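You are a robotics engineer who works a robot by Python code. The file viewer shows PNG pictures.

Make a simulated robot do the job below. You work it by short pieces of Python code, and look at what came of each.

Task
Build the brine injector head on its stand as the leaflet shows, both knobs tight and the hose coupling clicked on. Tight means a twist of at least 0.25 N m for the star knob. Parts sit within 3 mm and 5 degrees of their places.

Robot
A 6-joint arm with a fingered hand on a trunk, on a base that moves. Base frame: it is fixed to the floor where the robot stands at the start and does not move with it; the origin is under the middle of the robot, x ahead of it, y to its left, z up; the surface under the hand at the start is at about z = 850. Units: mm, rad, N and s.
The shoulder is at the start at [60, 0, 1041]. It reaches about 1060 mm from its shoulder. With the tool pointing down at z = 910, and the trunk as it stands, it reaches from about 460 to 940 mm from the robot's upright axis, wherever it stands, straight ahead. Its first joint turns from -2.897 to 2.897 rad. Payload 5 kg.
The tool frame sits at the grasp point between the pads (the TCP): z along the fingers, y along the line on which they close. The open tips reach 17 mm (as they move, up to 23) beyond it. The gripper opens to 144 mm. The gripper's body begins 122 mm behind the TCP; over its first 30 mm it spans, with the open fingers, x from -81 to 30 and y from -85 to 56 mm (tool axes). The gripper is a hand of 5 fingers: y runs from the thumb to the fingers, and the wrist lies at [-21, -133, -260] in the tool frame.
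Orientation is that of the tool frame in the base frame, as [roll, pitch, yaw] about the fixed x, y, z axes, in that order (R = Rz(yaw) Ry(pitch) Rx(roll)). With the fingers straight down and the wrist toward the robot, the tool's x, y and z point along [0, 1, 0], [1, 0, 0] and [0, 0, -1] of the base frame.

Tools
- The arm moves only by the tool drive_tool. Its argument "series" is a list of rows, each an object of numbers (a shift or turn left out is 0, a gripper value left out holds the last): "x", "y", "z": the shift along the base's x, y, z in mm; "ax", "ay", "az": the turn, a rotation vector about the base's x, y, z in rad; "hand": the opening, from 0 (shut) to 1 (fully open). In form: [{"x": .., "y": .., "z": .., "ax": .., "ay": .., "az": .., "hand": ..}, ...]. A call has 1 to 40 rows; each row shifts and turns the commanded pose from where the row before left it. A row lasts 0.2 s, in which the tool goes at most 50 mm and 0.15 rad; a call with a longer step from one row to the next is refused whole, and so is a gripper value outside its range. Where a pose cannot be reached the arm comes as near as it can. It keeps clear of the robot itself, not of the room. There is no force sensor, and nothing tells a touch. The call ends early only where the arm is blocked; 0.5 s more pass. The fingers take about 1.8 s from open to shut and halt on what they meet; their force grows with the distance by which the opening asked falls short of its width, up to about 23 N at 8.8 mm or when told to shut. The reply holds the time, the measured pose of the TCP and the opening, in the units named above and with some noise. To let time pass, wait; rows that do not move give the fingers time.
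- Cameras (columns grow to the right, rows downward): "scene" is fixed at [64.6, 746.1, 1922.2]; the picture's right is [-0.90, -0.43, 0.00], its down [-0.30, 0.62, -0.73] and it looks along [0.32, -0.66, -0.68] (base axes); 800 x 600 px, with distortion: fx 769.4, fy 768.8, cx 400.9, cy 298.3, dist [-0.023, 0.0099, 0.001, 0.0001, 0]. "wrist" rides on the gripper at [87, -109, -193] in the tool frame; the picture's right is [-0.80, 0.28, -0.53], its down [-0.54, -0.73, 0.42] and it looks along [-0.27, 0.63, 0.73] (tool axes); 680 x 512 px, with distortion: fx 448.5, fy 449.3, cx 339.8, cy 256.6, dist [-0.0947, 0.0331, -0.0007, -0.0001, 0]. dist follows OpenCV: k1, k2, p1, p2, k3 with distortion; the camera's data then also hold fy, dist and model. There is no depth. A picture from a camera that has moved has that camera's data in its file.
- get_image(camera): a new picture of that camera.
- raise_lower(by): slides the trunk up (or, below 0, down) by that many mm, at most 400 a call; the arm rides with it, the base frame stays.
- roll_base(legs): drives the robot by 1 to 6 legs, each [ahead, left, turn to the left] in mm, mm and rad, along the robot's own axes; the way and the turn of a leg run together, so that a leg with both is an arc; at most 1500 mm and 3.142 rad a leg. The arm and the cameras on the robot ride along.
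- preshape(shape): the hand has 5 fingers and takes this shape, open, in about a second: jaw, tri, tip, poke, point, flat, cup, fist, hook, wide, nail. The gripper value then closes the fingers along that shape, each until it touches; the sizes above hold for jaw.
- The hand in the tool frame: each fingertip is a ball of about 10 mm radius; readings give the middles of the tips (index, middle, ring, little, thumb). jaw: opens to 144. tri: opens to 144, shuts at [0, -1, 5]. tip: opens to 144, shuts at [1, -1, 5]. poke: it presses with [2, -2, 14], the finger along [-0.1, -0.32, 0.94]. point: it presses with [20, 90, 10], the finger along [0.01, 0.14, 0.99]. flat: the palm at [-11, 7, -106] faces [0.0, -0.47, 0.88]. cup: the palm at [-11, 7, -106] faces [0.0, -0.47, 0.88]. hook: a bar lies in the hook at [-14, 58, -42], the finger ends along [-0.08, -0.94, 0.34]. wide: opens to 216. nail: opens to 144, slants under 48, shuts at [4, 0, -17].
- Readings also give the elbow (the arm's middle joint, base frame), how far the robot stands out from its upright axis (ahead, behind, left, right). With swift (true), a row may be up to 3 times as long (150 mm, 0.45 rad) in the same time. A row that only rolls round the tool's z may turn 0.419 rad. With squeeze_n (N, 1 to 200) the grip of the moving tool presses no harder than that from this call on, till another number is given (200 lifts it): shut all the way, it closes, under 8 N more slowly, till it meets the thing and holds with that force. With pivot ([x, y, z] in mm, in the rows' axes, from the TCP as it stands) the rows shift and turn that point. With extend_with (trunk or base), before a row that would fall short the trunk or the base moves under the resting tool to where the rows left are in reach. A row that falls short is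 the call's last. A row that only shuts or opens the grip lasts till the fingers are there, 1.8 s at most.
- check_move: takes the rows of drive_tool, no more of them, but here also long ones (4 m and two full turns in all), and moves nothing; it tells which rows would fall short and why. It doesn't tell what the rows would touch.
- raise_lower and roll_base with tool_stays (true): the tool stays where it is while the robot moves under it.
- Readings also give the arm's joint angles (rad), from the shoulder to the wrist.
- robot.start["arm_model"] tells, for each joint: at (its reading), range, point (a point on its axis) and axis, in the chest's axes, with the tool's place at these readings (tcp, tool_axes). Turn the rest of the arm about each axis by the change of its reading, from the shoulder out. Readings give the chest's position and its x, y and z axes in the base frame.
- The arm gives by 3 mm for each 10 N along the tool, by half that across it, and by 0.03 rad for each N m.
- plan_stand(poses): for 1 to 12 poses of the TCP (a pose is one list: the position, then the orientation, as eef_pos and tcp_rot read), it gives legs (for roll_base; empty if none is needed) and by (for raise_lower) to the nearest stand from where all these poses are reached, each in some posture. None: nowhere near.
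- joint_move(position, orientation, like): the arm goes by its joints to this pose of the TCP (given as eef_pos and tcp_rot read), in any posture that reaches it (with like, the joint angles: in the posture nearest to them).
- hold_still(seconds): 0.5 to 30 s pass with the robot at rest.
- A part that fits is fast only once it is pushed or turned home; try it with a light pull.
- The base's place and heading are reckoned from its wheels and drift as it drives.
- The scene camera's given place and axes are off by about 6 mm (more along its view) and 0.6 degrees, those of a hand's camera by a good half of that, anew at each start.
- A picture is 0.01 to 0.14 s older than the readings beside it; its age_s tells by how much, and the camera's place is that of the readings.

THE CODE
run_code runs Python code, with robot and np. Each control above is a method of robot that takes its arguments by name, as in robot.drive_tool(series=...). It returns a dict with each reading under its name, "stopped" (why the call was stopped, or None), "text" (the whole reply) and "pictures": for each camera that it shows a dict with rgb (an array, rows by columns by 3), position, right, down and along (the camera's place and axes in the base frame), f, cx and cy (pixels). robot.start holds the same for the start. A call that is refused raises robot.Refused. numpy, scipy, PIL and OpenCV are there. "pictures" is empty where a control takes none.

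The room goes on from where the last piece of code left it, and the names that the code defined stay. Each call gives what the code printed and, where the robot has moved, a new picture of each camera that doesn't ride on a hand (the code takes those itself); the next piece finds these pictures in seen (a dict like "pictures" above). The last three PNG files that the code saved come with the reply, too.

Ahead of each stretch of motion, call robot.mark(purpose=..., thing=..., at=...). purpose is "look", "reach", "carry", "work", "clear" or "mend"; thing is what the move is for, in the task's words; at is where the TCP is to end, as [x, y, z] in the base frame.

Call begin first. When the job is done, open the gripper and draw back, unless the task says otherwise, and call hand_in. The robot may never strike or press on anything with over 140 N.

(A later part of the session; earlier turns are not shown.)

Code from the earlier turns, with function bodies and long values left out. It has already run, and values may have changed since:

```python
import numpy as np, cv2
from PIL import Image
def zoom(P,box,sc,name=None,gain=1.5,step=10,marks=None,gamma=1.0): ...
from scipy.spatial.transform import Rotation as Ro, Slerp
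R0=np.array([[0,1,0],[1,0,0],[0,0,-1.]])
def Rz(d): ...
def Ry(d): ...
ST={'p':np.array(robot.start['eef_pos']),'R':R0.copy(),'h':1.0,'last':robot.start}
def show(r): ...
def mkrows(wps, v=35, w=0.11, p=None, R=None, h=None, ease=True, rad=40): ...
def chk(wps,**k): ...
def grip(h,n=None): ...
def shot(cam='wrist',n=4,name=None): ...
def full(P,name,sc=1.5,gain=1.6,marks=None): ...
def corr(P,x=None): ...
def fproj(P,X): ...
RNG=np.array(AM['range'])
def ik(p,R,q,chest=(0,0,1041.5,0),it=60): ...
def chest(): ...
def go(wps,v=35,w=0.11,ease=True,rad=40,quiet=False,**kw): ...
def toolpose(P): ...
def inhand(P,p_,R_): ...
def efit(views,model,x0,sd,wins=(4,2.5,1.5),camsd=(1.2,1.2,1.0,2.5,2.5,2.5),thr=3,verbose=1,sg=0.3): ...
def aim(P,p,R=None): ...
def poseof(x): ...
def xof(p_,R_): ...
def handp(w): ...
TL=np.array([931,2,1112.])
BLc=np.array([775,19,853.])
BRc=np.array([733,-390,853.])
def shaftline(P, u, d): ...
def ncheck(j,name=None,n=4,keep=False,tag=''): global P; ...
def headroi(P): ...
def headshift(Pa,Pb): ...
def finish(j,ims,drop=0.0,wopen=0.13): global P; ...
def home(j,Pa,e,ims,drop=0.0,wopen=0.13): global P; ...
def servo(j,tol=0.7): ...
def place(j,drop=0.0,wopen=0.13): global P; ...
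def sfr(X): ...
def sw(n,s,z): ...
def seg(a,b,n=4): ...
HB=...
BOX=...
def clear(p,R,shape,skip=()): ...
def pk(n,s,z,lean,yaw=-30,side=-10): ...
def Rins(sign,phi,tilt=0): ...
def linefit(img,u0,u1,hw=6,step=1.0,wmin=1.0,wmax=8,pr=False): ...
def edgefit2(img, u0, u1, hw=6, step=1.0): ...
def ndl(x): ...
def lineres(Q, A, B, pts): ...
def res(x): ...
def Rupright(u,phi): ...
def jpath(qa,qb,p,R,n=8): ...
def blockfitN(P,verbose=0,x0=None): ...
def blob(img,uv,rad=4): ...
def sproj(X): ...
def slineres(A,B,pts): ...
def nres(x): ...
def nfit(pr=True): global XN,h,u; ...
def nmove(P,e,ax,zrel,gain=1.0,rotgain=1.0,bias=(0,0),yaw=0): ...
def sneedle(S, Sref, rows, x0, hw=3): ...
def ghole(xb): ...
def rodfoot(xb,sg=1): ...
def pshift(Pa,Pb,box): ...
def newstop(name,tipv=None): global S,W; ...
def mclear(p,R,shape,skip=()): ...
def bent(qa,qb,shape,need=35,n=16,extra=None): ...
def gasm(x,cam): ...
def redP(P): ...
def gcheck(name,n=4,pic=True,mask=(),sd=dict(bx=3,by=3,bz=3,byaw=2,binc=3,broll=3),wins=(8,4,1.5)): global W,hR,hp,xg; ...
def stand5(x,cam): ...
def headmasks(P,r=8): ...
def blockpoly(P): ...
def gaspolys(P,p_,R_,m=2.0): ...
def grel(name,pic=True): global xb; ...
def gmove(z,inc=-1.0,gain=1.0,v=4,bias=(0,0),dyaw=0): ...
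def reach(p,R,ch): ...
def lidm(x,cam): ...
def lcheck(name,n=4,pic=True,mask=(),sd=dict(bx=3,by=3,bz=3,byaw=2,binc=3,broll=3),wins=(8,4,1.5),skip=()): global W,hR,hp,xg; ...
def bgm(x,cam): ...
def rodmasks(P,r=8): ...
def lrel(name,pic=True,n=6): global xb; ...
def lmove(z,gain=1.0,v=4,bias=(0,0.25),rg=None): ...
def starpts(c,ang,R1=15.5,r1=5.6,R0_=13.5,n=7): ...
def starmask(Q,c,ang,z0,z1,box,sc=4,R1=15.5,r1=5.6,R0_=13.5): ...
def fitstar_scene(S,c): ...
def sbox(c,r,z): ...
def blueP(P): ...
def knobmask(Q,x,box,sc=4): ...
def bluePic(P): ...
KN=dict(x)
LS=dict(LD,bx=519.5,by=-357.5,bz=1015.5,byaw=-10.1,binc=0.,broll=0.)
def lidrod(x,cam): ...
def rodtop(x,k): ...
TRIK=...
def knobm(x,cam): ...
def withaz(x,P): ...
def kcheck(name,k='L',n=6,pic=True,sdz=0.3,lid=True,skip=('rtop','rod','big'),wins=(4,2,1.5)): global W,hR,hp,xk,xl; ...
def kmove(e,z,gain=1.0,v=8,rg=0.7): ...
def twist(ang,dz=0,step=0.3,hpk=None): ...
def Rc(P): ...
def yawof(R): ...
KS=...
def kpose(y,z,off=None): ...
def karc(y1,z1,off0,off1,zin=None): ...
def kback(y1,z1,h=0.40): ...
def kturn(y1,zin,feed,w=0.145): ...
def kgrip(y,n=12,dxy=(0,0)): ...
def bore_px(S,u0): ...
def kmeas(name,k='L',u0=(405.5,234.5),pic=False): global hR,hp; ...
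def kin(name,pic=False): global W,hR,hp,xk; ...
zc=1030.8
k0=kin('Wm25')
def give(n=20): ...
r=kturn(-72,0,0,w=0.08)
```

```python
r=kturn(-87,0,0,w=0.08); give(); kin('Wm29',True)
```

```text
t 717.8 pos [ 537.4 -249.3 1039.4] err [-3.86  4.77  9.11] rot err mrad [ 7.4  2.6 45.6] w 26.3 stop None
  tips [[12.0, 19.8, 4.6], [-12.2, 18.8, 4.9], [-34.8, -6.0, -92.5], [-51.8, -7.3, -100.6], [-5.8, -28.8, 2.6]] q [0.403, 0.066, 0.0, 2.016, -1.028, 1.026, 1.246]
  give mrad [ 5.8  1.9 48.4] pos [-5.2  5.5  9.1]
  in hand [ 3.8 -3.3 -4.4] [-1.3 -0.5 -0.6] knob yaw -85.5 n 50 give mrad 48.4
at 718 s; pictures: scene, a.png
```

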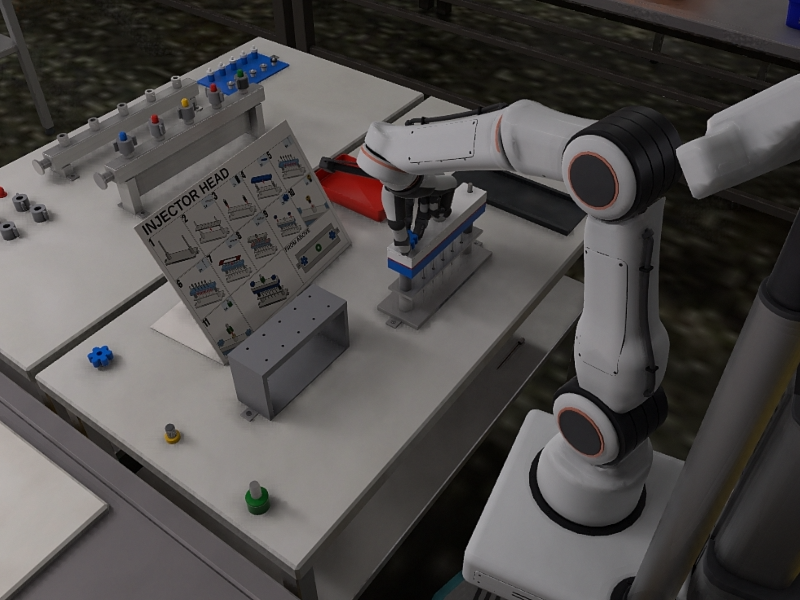

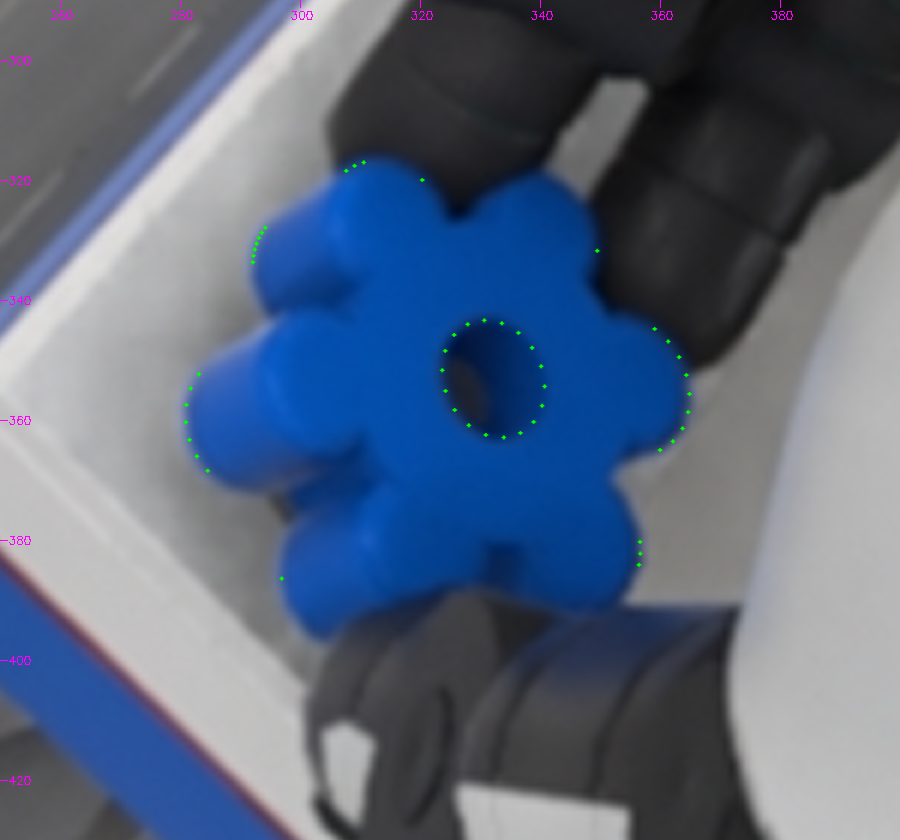

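```python
robot.mark(purpose='clear',thing='star knob',at=[537,-249,1040])
r=grip(0.43); give(); 
import linecache
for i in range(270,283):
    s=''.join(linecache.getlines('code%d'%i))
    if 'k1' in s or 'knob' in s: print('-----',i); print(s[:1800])
```

```text
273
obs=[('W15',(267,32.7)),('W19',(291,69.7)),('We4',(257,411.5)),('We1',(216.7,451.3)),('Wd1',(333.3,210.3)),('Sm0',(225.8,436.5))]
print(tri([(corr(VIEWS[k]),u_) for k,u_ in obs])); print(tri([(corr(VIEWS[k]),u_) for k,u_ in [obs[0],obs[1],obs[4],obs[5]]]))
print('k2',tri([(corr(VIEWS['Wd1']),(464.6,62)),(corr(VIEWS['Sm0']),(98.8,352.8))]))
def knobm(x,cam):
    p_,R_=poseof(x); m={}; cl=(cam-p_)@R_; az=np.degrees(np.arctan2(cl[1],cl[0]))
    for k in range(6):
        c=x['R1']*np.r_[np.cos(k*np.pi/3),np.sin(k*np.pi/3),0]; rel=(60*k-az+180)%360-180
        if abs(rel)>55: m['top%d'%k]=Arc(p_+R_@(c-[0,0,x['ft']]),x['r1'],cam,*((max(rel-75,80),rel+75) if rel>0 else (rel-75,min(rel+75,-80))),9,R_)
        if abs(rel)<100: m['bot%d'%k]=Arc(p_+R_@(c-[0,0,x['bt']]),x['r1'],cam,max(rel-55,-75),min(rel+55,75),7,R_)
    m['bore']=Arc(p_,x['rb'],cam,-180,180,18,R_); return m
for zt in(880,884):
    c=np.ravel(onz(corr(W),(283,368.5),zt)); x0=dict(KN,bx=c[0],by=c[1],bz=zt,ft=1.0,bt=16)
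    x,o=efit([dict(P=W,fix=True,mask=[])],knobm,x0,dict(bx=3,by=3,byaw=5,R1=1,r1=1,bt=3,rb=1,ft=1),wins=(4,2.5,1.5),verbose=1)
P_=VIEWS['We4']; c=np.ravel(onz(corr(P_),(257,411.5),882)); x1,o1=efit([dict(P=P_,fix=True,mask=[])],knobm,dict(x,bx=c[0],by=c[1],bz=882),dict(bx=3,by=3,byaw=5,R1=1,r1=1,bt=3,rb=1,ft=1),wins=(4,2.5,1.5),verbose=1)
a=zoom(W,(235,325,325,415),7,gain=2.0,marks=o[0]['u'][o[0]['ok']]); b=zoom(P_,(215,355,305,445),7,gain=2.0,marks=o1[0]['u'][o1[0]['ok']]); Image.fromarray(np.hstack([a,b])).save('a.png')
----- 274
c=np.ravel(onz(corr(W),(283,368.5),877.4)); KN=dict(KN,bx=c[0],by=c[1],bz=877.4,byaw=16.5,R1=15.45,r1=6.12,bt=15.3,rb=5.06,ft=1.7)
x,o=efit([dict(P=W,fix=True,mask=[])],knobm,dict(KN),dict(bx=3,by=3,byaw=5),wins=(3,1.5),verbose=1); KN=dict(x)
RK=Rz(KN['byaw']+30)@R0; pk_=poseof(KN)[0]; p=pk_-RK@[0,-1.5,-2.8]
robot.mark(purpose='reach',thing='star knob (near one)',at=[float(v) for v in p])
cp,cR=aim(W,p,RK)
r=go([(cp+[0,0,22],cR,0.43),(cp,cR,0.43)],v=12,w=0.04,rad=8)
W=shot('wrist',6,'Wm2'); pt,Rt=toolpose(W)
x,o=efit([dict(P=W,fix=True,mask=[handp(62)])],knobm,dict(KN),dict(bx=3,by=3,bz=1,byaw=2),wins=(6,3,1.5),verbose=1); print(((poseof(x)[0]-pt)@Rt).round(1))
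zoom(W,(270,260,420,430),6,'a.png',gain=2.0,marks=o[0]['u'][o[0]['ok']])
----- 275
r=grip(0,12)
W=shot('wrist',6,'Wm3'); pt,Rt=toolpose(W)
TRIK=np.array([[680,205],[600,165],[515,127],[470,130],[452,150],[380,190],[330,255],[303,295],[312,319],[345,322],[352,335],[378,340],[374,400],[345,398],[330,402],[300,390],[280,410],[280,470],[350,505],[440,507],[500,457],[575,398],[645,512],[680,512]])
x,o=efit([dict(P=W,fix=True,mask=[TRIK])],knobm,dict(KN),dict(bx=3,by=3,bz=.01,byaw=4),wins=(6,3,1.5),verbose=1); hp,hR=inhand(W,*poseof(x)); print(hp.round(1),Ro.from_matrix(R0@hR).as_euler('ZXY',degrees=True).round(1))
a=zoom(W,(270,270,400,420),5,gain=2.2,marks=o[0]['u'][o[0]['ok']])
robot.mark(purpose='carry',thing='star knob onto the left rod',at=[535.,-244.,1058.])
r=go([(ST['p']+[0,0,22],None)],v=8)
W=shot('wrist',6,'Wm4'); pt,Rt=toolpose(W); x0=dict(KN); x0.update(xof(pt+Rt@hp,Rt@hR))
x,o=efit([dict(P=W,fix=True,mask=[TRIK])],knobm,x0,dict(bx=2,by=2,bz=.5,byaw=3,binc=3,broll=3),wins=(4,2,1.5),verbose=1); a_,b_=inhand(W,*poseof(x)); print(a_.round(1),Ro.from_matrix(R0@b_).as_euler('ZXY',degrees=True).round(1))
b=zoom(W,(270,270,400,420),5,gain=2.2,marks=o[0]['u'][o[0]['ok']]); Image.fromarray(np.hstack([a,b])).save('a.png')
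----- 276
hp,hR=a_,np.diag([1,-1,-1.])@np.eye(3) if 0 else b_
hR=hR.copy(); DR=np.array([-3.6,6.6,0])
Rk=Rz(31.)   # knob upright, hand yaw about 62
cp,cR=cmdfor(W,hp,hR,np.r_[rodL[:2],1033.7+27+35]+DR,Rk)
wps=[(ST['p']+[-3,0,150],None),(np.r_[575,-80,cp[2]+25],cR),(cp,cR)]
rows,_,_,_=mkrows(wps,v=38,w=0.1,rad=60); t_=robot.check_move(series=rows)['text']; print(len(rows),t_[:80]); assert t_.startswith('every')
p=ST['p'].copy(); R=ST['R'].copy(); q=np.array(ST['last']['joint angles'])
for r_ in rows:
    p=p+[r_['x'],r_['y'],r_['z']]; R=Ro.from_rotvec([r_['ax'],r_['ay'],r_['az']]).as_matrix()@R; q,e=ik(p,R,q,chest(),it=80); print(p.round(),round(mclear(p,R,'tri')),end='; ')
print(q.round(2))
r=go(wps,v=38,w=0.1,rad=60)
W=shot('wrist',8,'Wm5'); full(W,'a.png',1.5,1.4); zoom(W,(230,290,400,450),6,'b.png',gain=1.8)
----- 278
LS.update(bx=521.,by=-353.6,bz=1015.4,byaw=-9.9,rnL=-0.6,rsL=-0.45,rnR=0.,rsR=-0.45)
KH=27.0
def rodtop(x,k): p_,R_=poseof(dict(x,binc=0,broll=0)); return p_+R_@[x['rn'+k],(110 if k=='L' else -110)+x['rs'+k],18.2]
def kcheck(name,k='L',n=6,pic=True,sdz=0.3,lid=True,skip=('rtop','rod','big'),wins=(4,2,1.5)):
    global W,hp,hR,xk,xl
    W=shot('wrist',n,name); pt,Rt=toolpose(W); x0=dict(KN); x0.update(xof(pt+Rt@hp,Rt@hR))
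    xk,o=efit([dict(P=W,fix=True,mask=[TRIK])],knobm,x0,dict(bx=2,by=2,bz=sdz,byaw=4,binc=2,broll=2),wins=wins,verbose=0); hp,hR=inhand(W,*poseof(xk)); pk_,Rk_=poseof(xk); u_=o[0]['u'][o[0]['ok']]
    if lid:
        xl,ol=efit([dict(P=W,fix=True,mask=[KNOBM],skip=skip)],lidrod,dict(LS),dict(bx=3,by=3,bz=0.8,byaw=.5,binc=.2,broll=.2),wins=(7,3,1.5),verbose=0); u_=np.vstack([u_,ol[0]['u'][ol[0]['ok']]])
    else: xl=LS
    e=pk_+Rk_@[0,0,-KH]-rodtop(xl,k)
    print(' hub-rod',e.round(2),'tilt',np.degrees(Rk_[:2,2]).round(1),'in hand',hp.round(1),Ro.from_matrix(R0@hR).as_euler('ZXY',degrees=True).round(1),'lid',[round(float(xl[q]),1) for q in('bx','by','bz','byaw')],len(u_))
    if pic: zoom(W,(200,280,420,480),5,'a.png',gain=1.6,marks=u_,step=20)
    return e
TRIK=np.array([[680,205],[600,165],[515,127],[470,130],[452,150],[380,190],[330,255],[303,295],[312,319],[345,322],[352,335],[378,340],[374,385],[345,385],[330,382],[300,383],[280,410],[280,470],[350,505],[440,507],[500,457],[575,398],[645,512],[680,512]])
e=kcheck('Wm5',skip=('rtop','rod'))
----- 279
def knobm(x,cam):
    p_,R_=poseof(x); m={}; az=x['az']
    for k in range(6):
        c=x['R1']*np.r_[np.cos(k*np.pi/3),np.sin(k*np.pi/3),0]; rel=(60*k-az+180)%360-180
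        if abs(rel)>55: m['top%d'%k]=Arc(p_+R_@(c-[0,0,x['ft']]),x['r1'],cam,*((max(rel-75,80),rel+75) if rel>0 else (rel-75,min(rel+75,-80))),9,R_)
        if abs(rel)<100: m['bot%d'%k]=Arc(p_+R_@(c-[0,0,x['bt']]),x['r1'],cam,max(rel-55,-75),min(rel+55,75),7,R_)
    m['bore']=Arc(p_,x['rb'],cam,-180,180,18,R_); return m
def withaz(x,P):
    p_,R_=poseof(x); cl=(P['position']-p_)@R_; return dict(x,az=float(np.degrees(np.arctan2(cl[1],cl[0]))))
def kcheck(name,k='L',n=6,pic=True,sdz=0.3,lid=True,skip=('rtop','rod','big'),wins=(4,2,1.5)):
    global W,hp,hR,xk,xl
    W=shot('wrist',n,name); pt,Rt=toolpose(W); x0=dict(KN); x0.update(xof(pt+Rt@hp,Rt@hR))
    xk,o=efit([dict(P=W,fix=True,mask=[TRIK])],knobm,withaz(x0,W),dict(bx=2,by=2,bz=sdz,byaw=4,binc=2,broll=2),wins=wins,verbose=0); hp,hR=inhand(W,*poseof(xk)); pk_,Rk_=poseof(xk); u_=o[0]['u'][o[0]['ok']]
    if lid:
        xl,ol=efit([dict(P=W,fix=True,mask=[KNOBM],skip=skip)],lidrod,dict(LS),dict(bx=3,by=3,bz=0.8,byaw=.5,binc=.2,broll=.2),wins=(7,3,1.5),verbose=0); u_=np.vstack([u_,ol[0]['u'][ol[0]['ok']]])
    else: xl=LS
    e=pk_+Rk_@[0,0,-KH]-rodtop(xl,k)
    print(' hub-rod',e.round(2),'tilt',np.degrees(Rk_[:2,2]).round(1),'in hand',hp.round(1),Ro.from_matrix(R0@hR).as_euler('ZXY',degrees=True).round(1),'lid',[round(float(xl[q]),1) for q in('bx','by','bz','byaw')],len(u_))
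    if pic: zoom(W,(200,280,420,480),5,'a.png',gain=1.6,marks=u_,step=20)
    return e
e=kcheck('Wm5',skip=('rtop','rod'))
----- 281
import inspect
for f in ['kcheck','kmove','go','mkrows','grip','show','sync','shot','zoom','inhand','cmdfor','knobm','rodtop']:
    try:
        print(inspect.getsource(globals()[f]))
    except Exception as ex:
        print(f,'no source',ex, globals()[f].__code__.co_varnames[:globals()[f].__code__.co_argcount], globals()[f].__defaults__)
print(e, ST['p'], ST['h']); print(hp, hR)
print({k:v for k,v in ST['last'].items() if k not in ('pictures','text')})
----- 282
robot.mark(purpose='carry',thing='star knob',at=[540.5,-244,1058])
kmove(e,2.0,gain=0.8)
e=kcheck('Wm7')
at 719 s; pictures: scene
```

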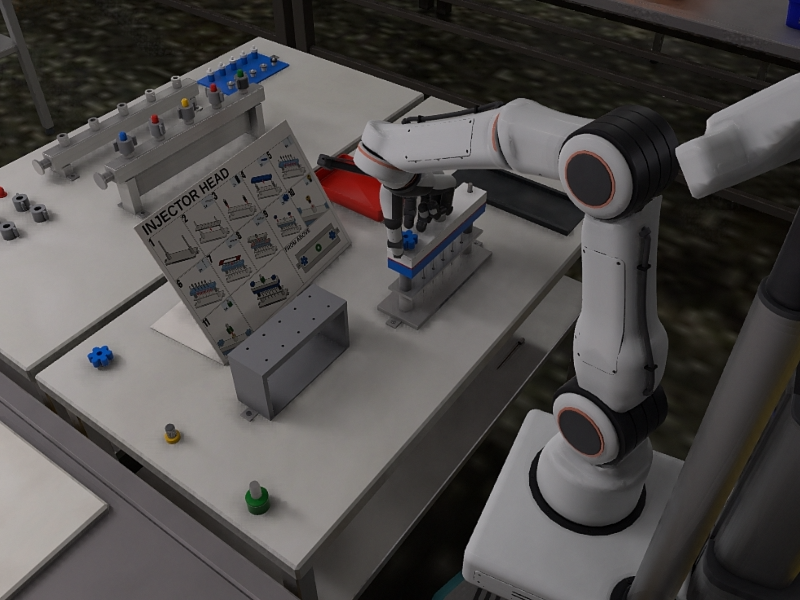

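```python
show(ST['last']); give()
print(BOX.keys()); print(chest())
```

```text
t 719.5 pos [ 538.6 -251.  1040.8] err [-2.66  3.07 10.51] rot err mrad [ 4.6  0.3 20.6] w 61.7 stop None
  tips [[12.1, 40.4, 5.9], [-11.9, 41.6, 4.7], [-34.9, -10.5, -78.7], [-52.5, -10.9, -89.2], [0.1, -43.5, 5.0]] q [0.4, 0.077, 0.0, 2.0, -1.035, 1.052, 1.262]
  give mrad [ 4.6  0.7 18.5] pos [-1.9  3.1 11. ]
dict_keys(['base', 'guide', 'block', 'heads', 'rodL', 'rodR', 'rodLt', 'rodRt', 'rack', 'table', 'strainer', 'coupling', 'lid', 'port'])
(38.5, 46.6, 1116.7, np.float64(0.5156620156177408))
at 719 s; pictures: none, as the robot has not moved
```

```python
DR=np.array([-3.6,6.6,0]); k2=np.array([986.5,117,877.4])+DR
ch=chest()
def leafd(p,R,shape):
    H=np.array(HB[shape],float); X=p+H[:,:3]@R.T-DR; a=BRc-BLc; b=TL-BLc; A=np.c_[a,b]; uv=np.clip(np.linalg.lstsq(A,(X-BLc).T,rcond=None)[0],0,1)
    return (np.linalg.norm(X-BLc-(A@uv).T,axis=1)-H[:,3]).min()
for dz in (0,30,60):
  for yaw in (8,):
    for tilt in (0,-3,-5,-8):
        R=Ry(tilt)@Rz(yaw)@R0; p=k2-R@[0,-1.5,-2.8]
        print(dz,yaw,tilt,reach(p,R,(ch[0],ch[1],ch[2]+dz,ch[3])),round(leafd(p,R,'tri')),reach(p+[0,0,30],R,(ch[0],ch[1],ch[2]+dz,ch[3]))[1])
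print(RNG); print(len(HB['tri']))
S=shot('scene',8,'Sn0'); zoom(S,(75,330,130,380),14,'b.png',gain=2.0);
```

```text
0 8 0 (array([-0.04,  1.27,  0.  ,  0.52, -0.13,  0.83, -0.35]), 0.0) 39 0.0
0 8 -3 (array([-0.04,  1.18,  0.  ,  0.7 , -0.07,  0.66, -0.32]), 0.0) 38 0.0
0 8 -5 (array([-0.04,  1.14,  0.  ,  0.78, -0.04,  0.57, -0.31]), 0.0) 38 0.0
0 8 -8 (array([-0.04,  1.09,  0.  ,  0.89,  0.02,  0.43, -0.31]), 0.2) 37 0.1
30 8 0 (array([-0.04,  1.31,  0.  ,  0.52, -0.11,  0.78, -0.34]), 0.0) 39 0.0
30 8 -3 (array([-0.04,  1.22,  0.  ,  0.7 , -0.05,  0.61, -0.32]), 0.1) 38 0.0
30 8 -5 (array([-0.04,  1.18,  0.  ,  0.78, -0.02,  0.52, -0.31]), 0.0) 38 0.0
30 8 -8 (array([-0.04,  1.14,  0.  ,  0.88,  0.04,  0.39, -0.31]), 0.0) 37 0.2
60 8 0 (array([-0.04,  1.35,  0.  ,  0.51, -0.1 ,  0.74, -0.34]), 0.1) 39 0.0
60 8 -3 (array([-0.04,  1.27,  0.  ,  0.68, -0.04,  0.57, -0.32]), 0.2) 38 0.1
60 8 -5 (array([-0.04,  1.23,  0.  ,  0.77,  0.  ,  0.48, -0.31]), 0.1) 38 0.0
60 8 -8 (array([-0.04,  1.19,  0.  ,  0.87,  0.07,  0.35, -0.32]), 0.0) 37 0.0
[[-2.86  2.86]
 [-1.47  2.06]
 [ 0.    0.  ]
 [ 0.03  2.57]
 [-2.86  2.86]
 [-2.86  2.86]
 [-3.    3.  ]]
42
at 719 s; pictures: b.png
```

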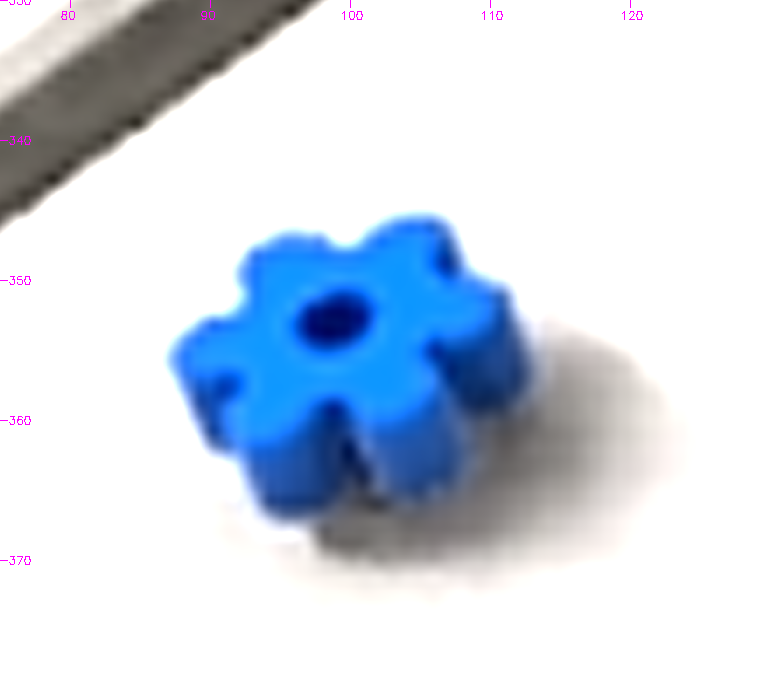

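```python
def rebase(n=15):
    P=shot('wrist',n); pt,Rt=toolpose(P); ST['p'],ST['R']=pt,Rt
rebase()
RK2=Rz(8)@R0; pg=k2-RK2@[0,-1.5,-2.8]
wps=[(ST['p']+[0,0,55],None),(np.r_[600,-60,1110],Rz(-25)@R0),(np.r_[790,135,1050],RK2,0.47),(pg+[-8,0,55],RK2,0.47)]
def pathcheck(wps,shape,v,w,rad,skip=(),**kw):
    rows,_,_,_=mkrows(wps,v=v,w=w,rad=rad); t_=robot.check_move(series=rows[:40])['text']; print(len(rows),t_[:200].split('\n')[0])
    p=ST['p'].copy(); R=ST['R'].copy(); q=np.array(ST['last']['joint angles']); mq=0
    for r_ in rows:
        p=p+[r_['x'],r_['y'],r_['z']]; R=Ro.from_rotvec([r_['ax'],r_['ay'],r_['az']]).as_matrix()@R; qn,e_=ik(p,R,q,chest(),it=80); mq=max(mq,np.abs(qn-q).max()); q=qn
        print(p.round().astype(int).tolist(),round(mclear(p-DR,R,shape,skip)),round(leafd(p,R,shape)),'q6 %.2f'%q[5],'' if e_<1 else 'IK!',end='; ')
    print('\nq end',q.round(2),'max dq %.2f'%mq); return t_.startswith('every')
ok=pathcheck(wps,'tri',40,0.11,60)
ok2=pathcheck(wps+[(pg,RK2)],'tri',40,0.11,60) if 0 else chk(wps+[(pg,RK2)],v=45,w=0.14,rad=30)
```

```text
25 every row is in reach
[539, -251, 1057] 11 253 q6 1.09 ; [540, -247, 1090] 43 270 q6 1.17 ; [546, -231, 1098] 49 269 q6 1.12 ; [552, -212, 1099] 51 265 q6 1.06 ; [558, -192, 1101] 58 261 q6 1.00 ; [564, -173, 1102] 70 257 q6 0.95 ; [570, -153, 1103] 86 253 q6 0.90 ; [577, -133, 1105] 101 250 q6 0.85 ; [583, -114, 1106] 117 247 q6 0.80 ; [589, -94, 1108] 122 244 q6 0.76 ; [597, -74, 1108] 122 239 q6 0.73 ; [612, -51, 1105] 119 227 q6 0.70 ; [634, -25, 1099] 113 207 q6 0.67 ; [661, 2, 1091] 105 181 q6 0.64 ; [688, 30, 1082] 96 155 q6 0.62 ; [715, 58, 1074] 88 130 q6 0.60 ; [742, 85, 1065] 81 115 q6 0.60 ; [769, 111, 1056] 82 108 q6 0.61 ; [799, 126, 1042] 92 84 q6 0.62 ; [830, 132, 1024] 109 62 q6 0.62 ; [863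, 131, 1003] 127 47 q6 0.64 ; [897, 129, 981] 114 40 q6 0.67 ; [930, 127, 960] 93 34 q6 0.72 ; [963, 125, 938] 71 29 q6 0.81 ; [976, 124, 930] 63 34 q6 0.87 ; 
q end [-0.04  1.16  0.    0.59 -0.15  0.87 -0.36] max dq 0.24
23 every row is in reach
fingertips at the last pose, as now bent (base frame): [[1024.0, 141.0, 868.0], [1027.0, 117.0, 869.0], [980.0, 87.0, 953.0], [981.0, 70.0, 963.0], [942.0, 117.0, 869.0]]
at 719 s; pictures: scene
```

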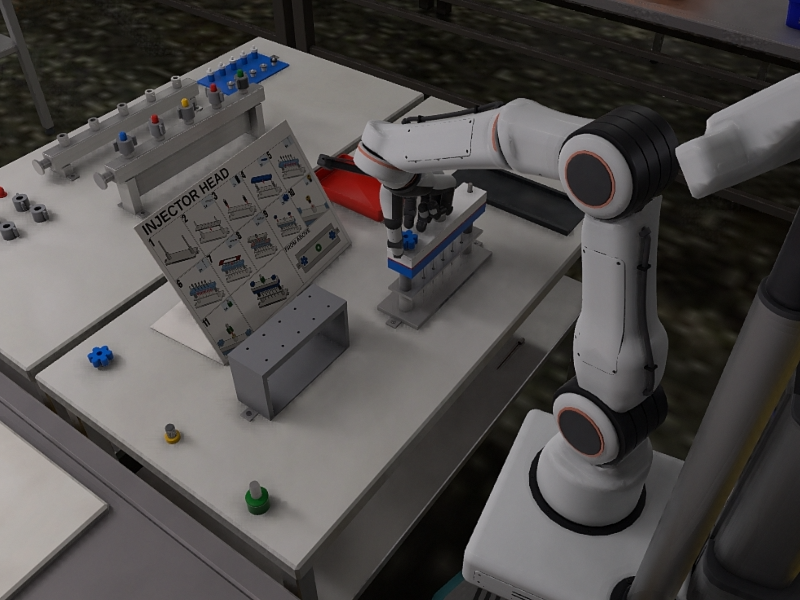

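```python
robot.mark(purpose='reach',thing='second star knob',at=[float(v) for v in pg])
wps=[(ST['p']+[0,0,55],None),(np.r_[600,-50,1110],Rz(-25)@R0),(np.r_[790,150,1050],RK2,0.47),(pg+[-8,3,50],RK2,0.47)]
r=go(wps,v=40,w=0.11,rad=60)
W=shot('wrist',8,'Wn1'); pt,Rt=toolpose(W)
x0=dict(KN,bx=k2[0],by=k2[1],bz=877.4,byaw=38,binc=0,broll=0)
x,o=efit([dict(P=W,fix=True,mask=[handp(68)])],knobm,withaz(x0,W),dict(bx=4,by=4,bz=0.3,byaw=4),wins=(9,4,2,1.5),verbose=1)
print(poseof(x)[0], x['byaw'])
full(W,'b.png',1.5,1.4); u=fproj(corr(W),poseof(x)[0]).ravel(); zoom(W,(u[0]-70,u[1]-60,u[0]+70,u[1]+70),6,'a.png',gain=2.0,marks=o[0]['u'][o[0]['ok']]);
```

```text
t 725.7 pos [976.2 126.8 921.7] err [-0.19 -0.01 -2.9 ] rot err mrad [1.9 0.9 2.6] w 65.8 stop None
  tips [[12.6, 43.0, 6.2], [-12.2, 42.7, 5.7], [-34.7, -10.0, -78.3], [-51.9, -11.8, -87.6], [-0.6, -44.4, 4.1]] q [-0.04, 1.15, 0.0, 0.616, -0.138, 0.85, -0.358]
  view 0 n 75 mad 0.09 [0. 0. 0. 0. 0. 0.]
  bx 985.07±0.13, by 127.25±0.08, bz 877.31±0.23, byaw 39.50±0.20
[985.07 127.25 877.31] 39.50153111158556
at 726 s; pictures: scene, b.png, a.png
```

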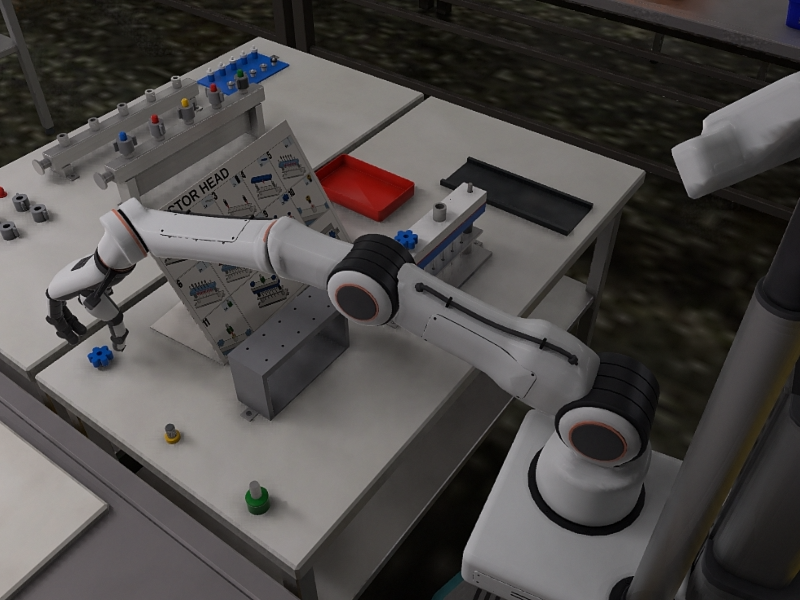

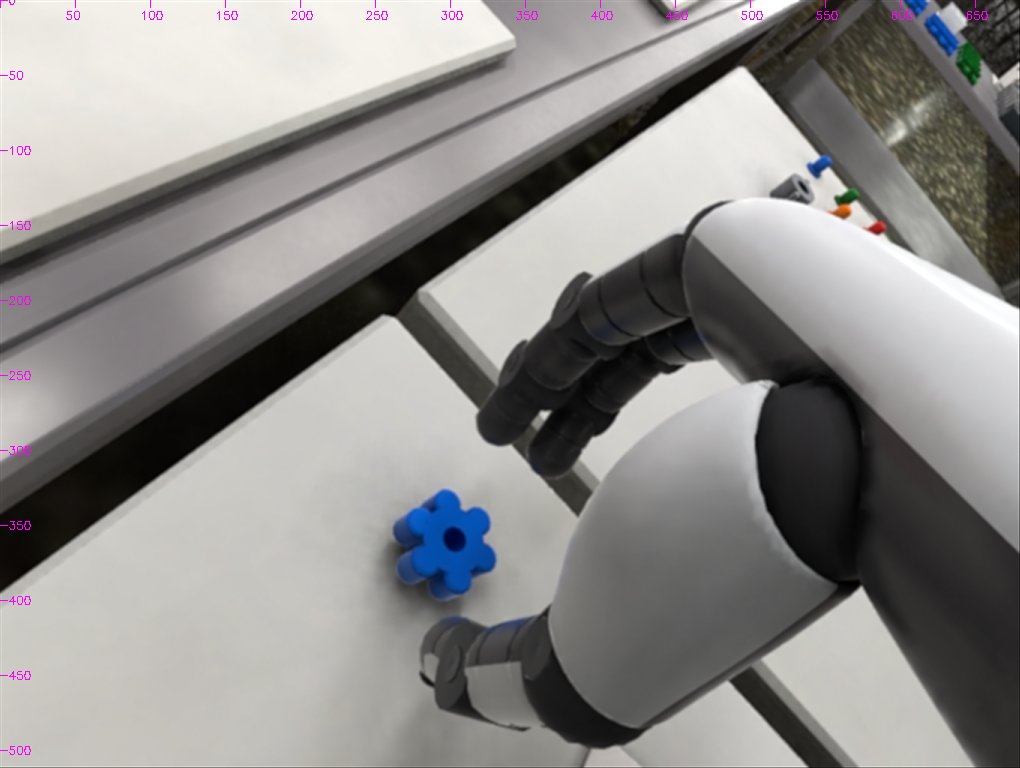

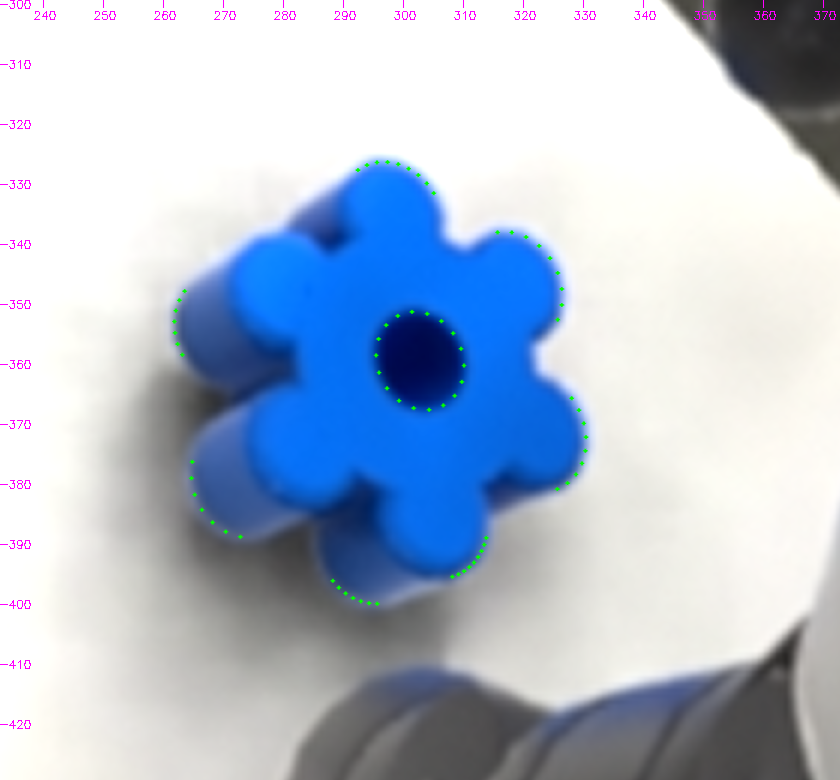

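```python
K2=dict(x); RK2=Rz(K2['byaw']-30)@R0; pk_=poseof(K2)[0]; p=pk_-RK2@[0,-2.0,-3.0]
cp,cR=aim(W,p,RK2)
r=go([(cp+[0,0,20],cR,0.43),(cp,cR,0.43)],v=12,w=0.04,rad=8)
W=shot('wrist',6,'Wn2'); pt,Rt=toolpose(W)
x,o=efit([dict(P=W,fix=True,mask=[handp(62)])],knobm,withaz(K2,W),dict(bx=3,by=3,bz=1,byaw=2),wins=(6,3,1.5),verbose=1); print(((poseof(x)[0]-pt)@Rt).round(1))
zoom(W,(270,260,420,430),6,'a.png',gain=2.0,marks=o[0]['u'][o[0]['ok']]);
```

```text
t 727.5 pos [990.4 126.7 876.6] err [ 2.35 -1.14 -0.89] rot err mrad [ 4.9 -3.3  1.7] w 61.9 stop None
  tips [[11.4, 40.8, 6.2], [-11.7, 41.6, 4.7], [-34.5, -10.6, -77.9], [-51.9, -11.8, -87.6], [-0.2, -41.8, 4.1]] q [-0.035, 1.316, 0.0, 0.422, -0.127, 0.883, -0.403]
  view 0 n 53 mad 0.1 [0. 0. 0. 0. 0. 0.]
  bx 985.43±0.20, by 127.35±0.10, bz 876.63±0.31, byaw 39.49±0.23
[ 1.1 -4.4 -1.6]
at 728 s; pictures: scene, a.png
```

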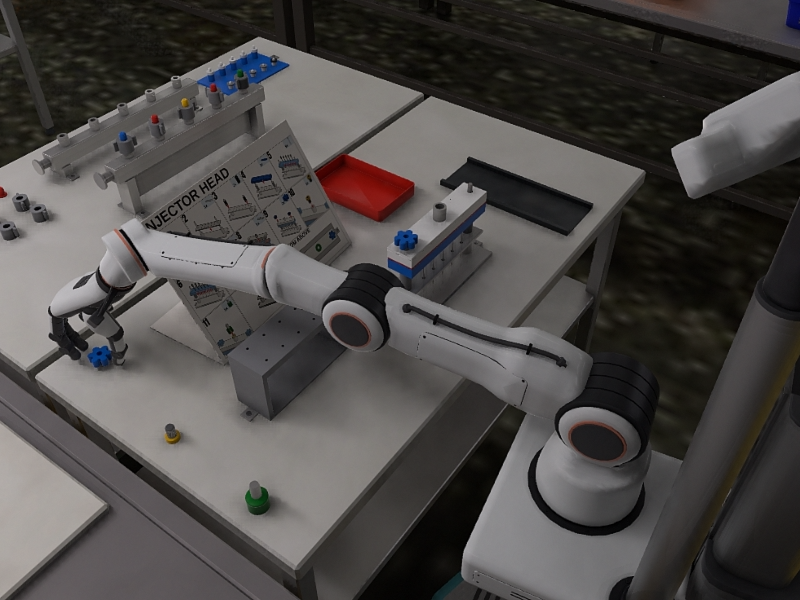

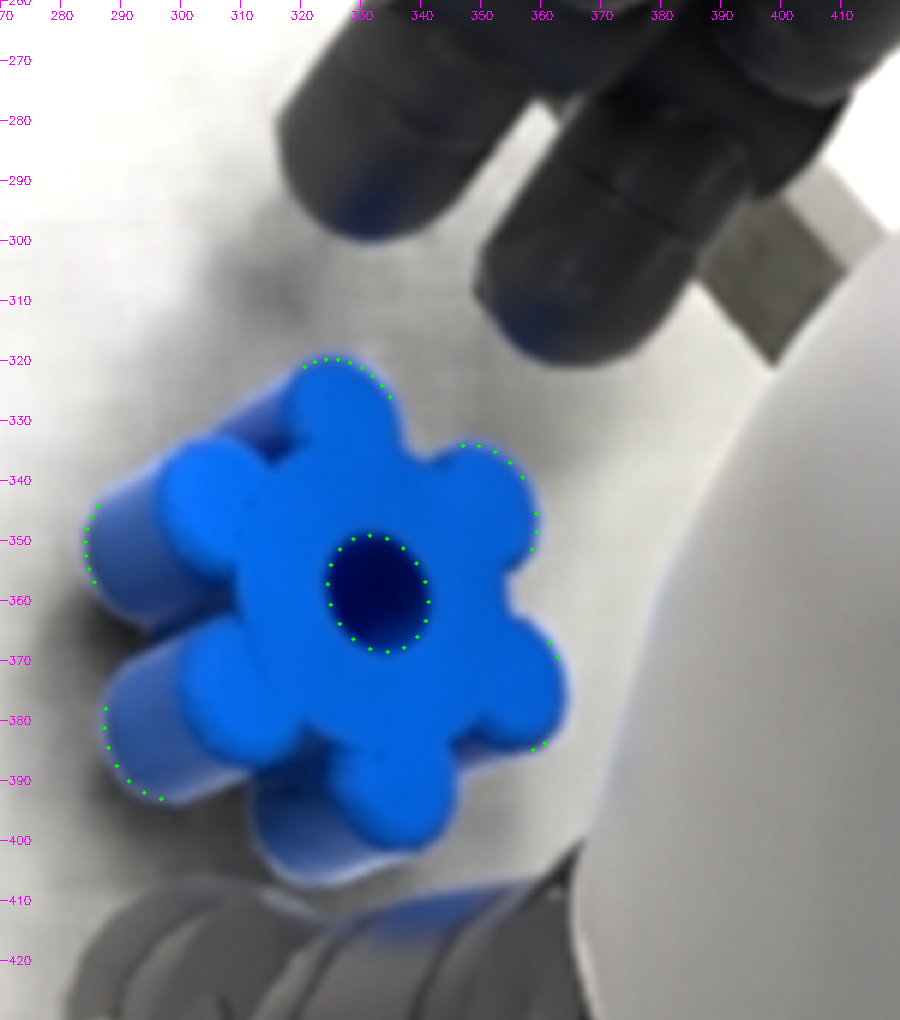

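```python
d=np.array([-0.8,0.7,-1.5]); r=robot.drive_tool(series=[dict(x=d[0],y=d[1],z=d[2]),dict(hand=0.0)],squeeze_n=12); ST['p']=ST['p']+d; ST['h']=0.0; show(r)
hp=np.array([0,-3.5,-3.3]); hR=R0.T@Rz(30)
W=shot('wrist',6,'Wn3'); pt,Rt=toolpose(W); x0=dict(KN); x0.update(xof(pt+Rt@hp,Rt@hR))
x,o=efit([dict(P=W,fix=True,mask=[TRIK])],knobm,withaz(x0,W),dict(bx=3,by=3,bz=1,byaw=4),wins=(6,3,1.5),verbose=1); hp,hR=inhand(W,*poseof(x)); print(hp.round(1),Ro.from_matrix(R0@hR).as_euler('ZXY',degrees=True).round(1))
a=zoom(W,(270,270,400,420),5,gain=2.2,marks=o[0]['u'][o[0]['ok']])
robot.mark(purpose='carry',thing='second star knob onto the right rod',at=[502.,-462.,1058.])
r=go([(ST['p']+[-2,0,22],None)],v=8)
W=shot('wrist',6,'Wn4'); pt,Rt=toolpose(W); x0=dict(KN); x0.update(xof(pt+Rt@hp,Rt@hR))
x,o=efit([dict(P=W,fix=True,mask=[TRIK])],knobm,withaz(x0,W),dict(bx=2,by=2,bz=.5,byaw=3,binc=3,broll=3),wins=(4,2,1.5),verbose=1); hp,hR=inhand(W,*poseof(x)); print(hp.round(1),Ro.from_matrix(R0@hR).as_euler('ZXY',degrees=True).round(1))
b=zoom(W,(270,270,400,420),5,gain=2.2,marks=o[0]['u'][o[0]['ok']]); Image.fromarray(np.hstack([a,b])).save('a.png')
```

```text
t 729.6 pos [987.5 128.7 873.7] err [ 0.25  0.16 -2.29] rot err mrad [ 4.9 -3.3  1.7] w 31.8 stop None
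  tips [[11.6, 25.0, 6.1], [-12.1, 25.7, 5.9], [-35.4, -9.8, -85.0], [-51.5, -10.4, -94.3], [1.1, -27.0, 4.5]] q [-0.037, 1.297, 0.0, 0.463, -0.117, 0.859, -0.398]
  view 0 n 43 mad 0.12 [0. 0. 0. 0. 0. 0.]
  bx 987.26±0.21, by 127.88±0.13, bz 878.28±0.33, byaw 37.37±0.28
[ 0.7 -1.6 -3.6] [27.8 -0.   0. ]
t 730.8 pos [986.1 126.8 896.1] err [ 0.85 -1.74 -1.89] rot err mrad [ 4.9 -3.3  1.7] w 31.2 stop None
  tips [[13.1, 25.0, 5.9], [-12.1, 25.7, 5.9], [-36.0, -7.6, -92.8], [-52.3, -7.8, -100.1], [1.1, -27.0, 4.5]] q [-0.035, 1.257, 0.0, 0.483, -0.126, 0.881, -0.401]
  view 0 n 45 mad 0.1 [0. 0. 0. 0. 0. 0.]
  bx 982.92±0.17, by 127.08±0.10, bz 900.19±0.28, byaw 37.06±0.35, binc -0.81±0.34, broll 0.04±0.53
[ 0.9 -2.  -3.6] [27.7 -0.9  0.2]
at 731 s; pictures: scene, a.png
```

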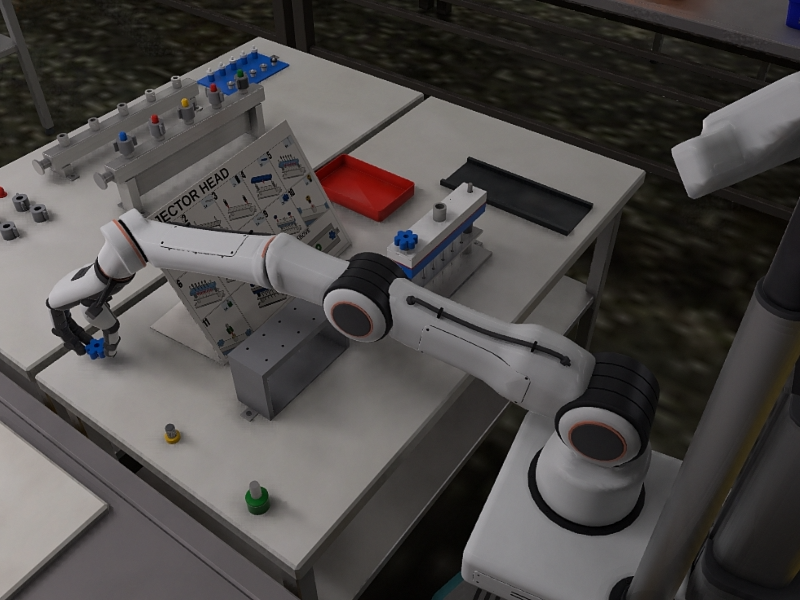

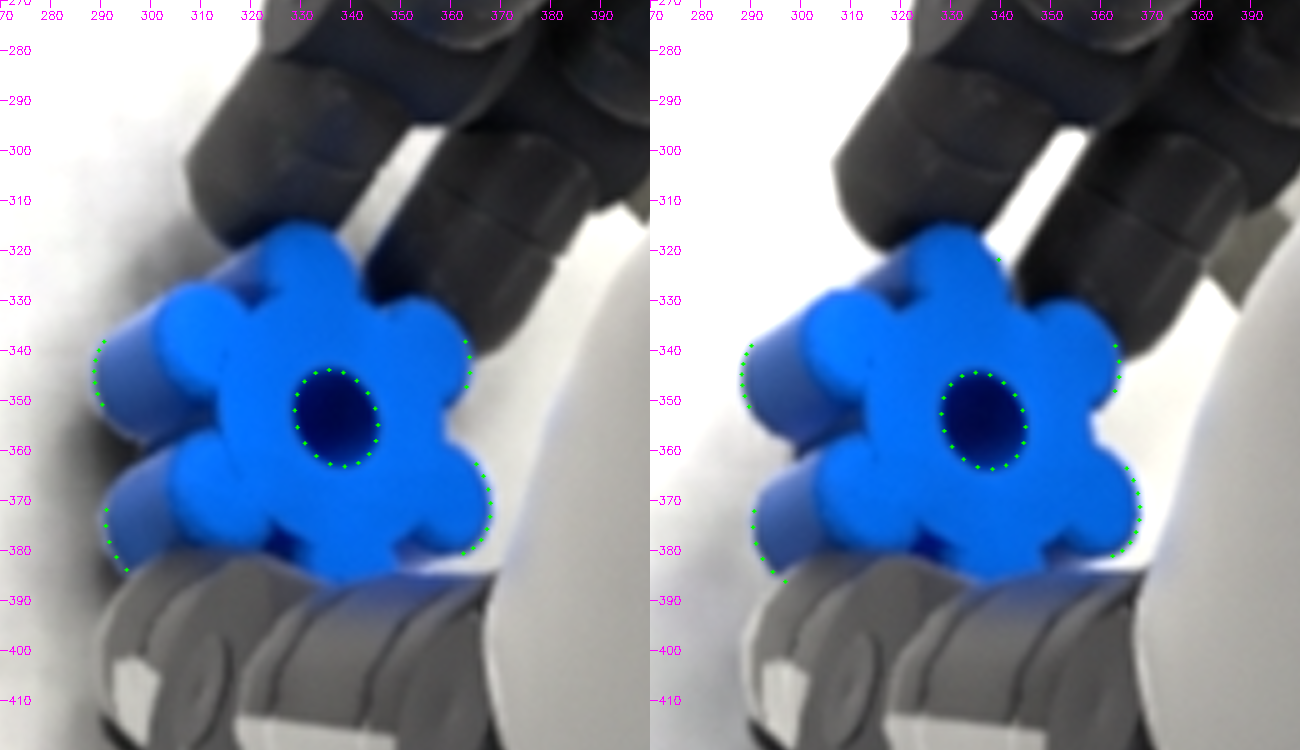

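```python
LS.update(bx=520.3,by=-354.6); rR=rodtop(LS,'R'); print(rR)
q=np.array([0.9,0.4,0,1.5,0.2,1.6,-2.4]); out=[]
for y in list(range(40,75,5)):
    q,e_=ik(rR+[0,0,12],Rz(y)@R0,q,chest(),it=200); print(y,q.round(2),round(e_,1))
q=np.array([0.9,0.4,0,1.5,0.2,1.6,-2.4])
for y in list(range(40,-215,-10)):
    q,e_=ik(rR+[0,0,12],Rz(y)@R0,q,chest(),it=200)
    if y<-140 or y%30==0: print(y,q.round(2),round(e_,1),clear(rR+[0,0,6]-[1,4,0],Rz(y)@R0,'tri',skip=('lid','rodRt','rodR','block','heads')))
def longrows(wps):
    p=ST['p'].copy(); R=ST['R'].copy(); rows=[]
    for p_,R_ in wps:
        d=p_-p; a=Ro.from_matrix(R_@R.T).as_rotvec(); rows.append(dict(x=float(d[0]),y=float(d[1]),z=float(d[2]),ax=float(a[0]),ay=float(a[1]),az=float(a[2]))); p,R=p_,R_
    return rows
for ytop in (52,56,60):
    wl=[(np.r_[790,150,1060],ST['R']),(np.r_[580,-100,1130],Rz(25)@R0),(rR+[0,0,70],Rz(45)@R0),(rR+[0,0,12],Rz(ytop)@R0)]+[(rR+[0,0,12],Rz(y)@R0) for y in (0,-60,-120,-160,-170,-175,-180,-185,-190,-195)]
    print(ytop,robot.check_move(series=longrows(wl))['text'][:500])
```

```text
[ 501.31 -463.41 1033.6 ]
40 [ 1.11  0.78  0.    0.97  0.02  1.89 -2.46] 0.1
45 [ 1.1   0.83  0.    0.9  -0.05  2.   -2.56] 0.0
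50 [ 1.09  0.87  0.    0.81 -0.12  2.1  -2.67] 0.0
55 [ 1.08  0.93  0.    0.72 -0.21  2.22 -2.78] 0.0
60 [ 1.07  0.98  0.    0.62 -0.31  2.36 -2.92] 0.1
65 [ 1.06  1.05  0.    0.5  -0.45  2.53 -3.  ] 23.7
70 [ 1.05  1.14  0.    0.34 -0.67  2.78 -3.  ] 96.4
30 [ 1.12  0.7   0.    1.11  0.13  1.7  -2.28] 0.0 {'port': 57, 'guide': 108, 'base': 163, 'rodLt': 172}
0 [ 1.11  0.48  0.    1.45  0.37  1.18 -1.74] 0.0 {'port': 70, 'guide': 108, 'base': 163, 'table': 173}
-30 [ 1.04  0.32  0.    1.68  0.33  0.73 -1.04] 0.1 {'port': 75, 'guide': 108, 'base': 163, 'table': 173}
-60 [ 0.91  0.26  0.    1.76 -0.33  0.56  0.13] 0.0 {'port': 58, 'guide': 108, 'base': 163, 'rodLt': 168}
-90 [ 0.79  0.31  0.    1.69 -0.9   0.9   0.95] 0.2 {'port': 50, 'guide': 108, 'rodLt': 158, 'base': 163}
-120 [ 0.71  0.47  0.    1.47 -1.09  1.39  1.26] 0.0 {'port': 54, 'guide': 108, 'base': 163, 'rodLt': 164}
-150 [ 0.71  0.68  0.    1.13 -1.22  1.92  1.37] 0.0 {'port': 60, 'guide': 108, 'rodLt': 163, 'base': 163}
-160 [ 0.72  0.77  0.    0.99 -1.29  2.12  1.37] 0.0 {'port': 55, 'guide': 108, 'rodLt': 157, 'base': 163}
-170 [ 0.73  0.86  0.    0.84 -1.38  2.34  1.34] 0.1 {'port': 54, 'guide': 108, 'rodLt': 154, 'base': 163}
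-180 [ 0.75  0.96  0.    0.66 -1.55  2.63  1.22] 0.1 {'port': 53, 'guide': 108, 'rodLt': 154, 'base': 163}
-190 [ 0.35  2.06  0.    0.03 -2.35  2.27 -3.  ] 628.1 {'port': 53, 'guide': 108, 'rodLt': 155, 'base': 163}
-200 [ 0.33  2.06  0.    0.03 -2.28  2.26 -3.  ] 618.6 {'port': 50, 'guide': 108, 'rodLt': 151, 'base': 163}
-210 [ 0.31  2.06  0.    0.03 -2.32  2.33 -3.  ] 627.4 {'port': 50, 'guide': 108, 'rodLt': 150, 'base': 163}
52 would fall short: row 13, 14 (row 13: joint 5 at its end (1 is at the shoulder); short by 2.0 mm and 0.087 rad; no clear posture reaches the last pose from here; it does with the base 100.0 mm ahead and 0.0 to the left; it does with the tool turned by [-0.227, -0.14, 0.0] rad about the base axes; with extend_with the robot looks for a place from which the rows are in reach)
fingertips at the last pose, as now bent (base frame): [[474.0, -470.0, 1038.0], [480.0, -446.0, 1039.0], [518.0, -431.0, 1
56 would fall short: row 13, 14 (row 13: joint 5 at its end (1 is at the shoulder); short by 2.0 mm and 0.087 rad; no clear posture reaches the last pose from here; it does with the base 100.0 mm ahead and 0.0 to the left; it does with the tool turned by [-0.227, -0.14, 0.0] rad about the base axes; with extend_with the robot looks for a place from which the rows are in reach)
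fingertips at the last pose, as now bent (base frame): [[474.0, -470.0, 1038.0], [480.0, -446.0, 1039.0], [518.0, -431.0, 1
60 would fall short: row 13, 14 (row 13: joint 5 at its end (1 is at the shoulder); short by 2.0 mm and 0.087 rad; no clear posture reaches the last pose from here; it does with the base 100.0 mm ahead and 0.0 to the left; it does with the tool turned by [-0.227, -0.14, 0.0] rad about the base axes; with extend_with the robot looks for a place from which the rows are in reach)
fingertips at the last pose, as now bent (base frame): [[474.0, -470.0, 1038.0], [480.0, -446.0, 1039.0], [518.0, -431.0, 1
at 731 s; pictures: scene
```

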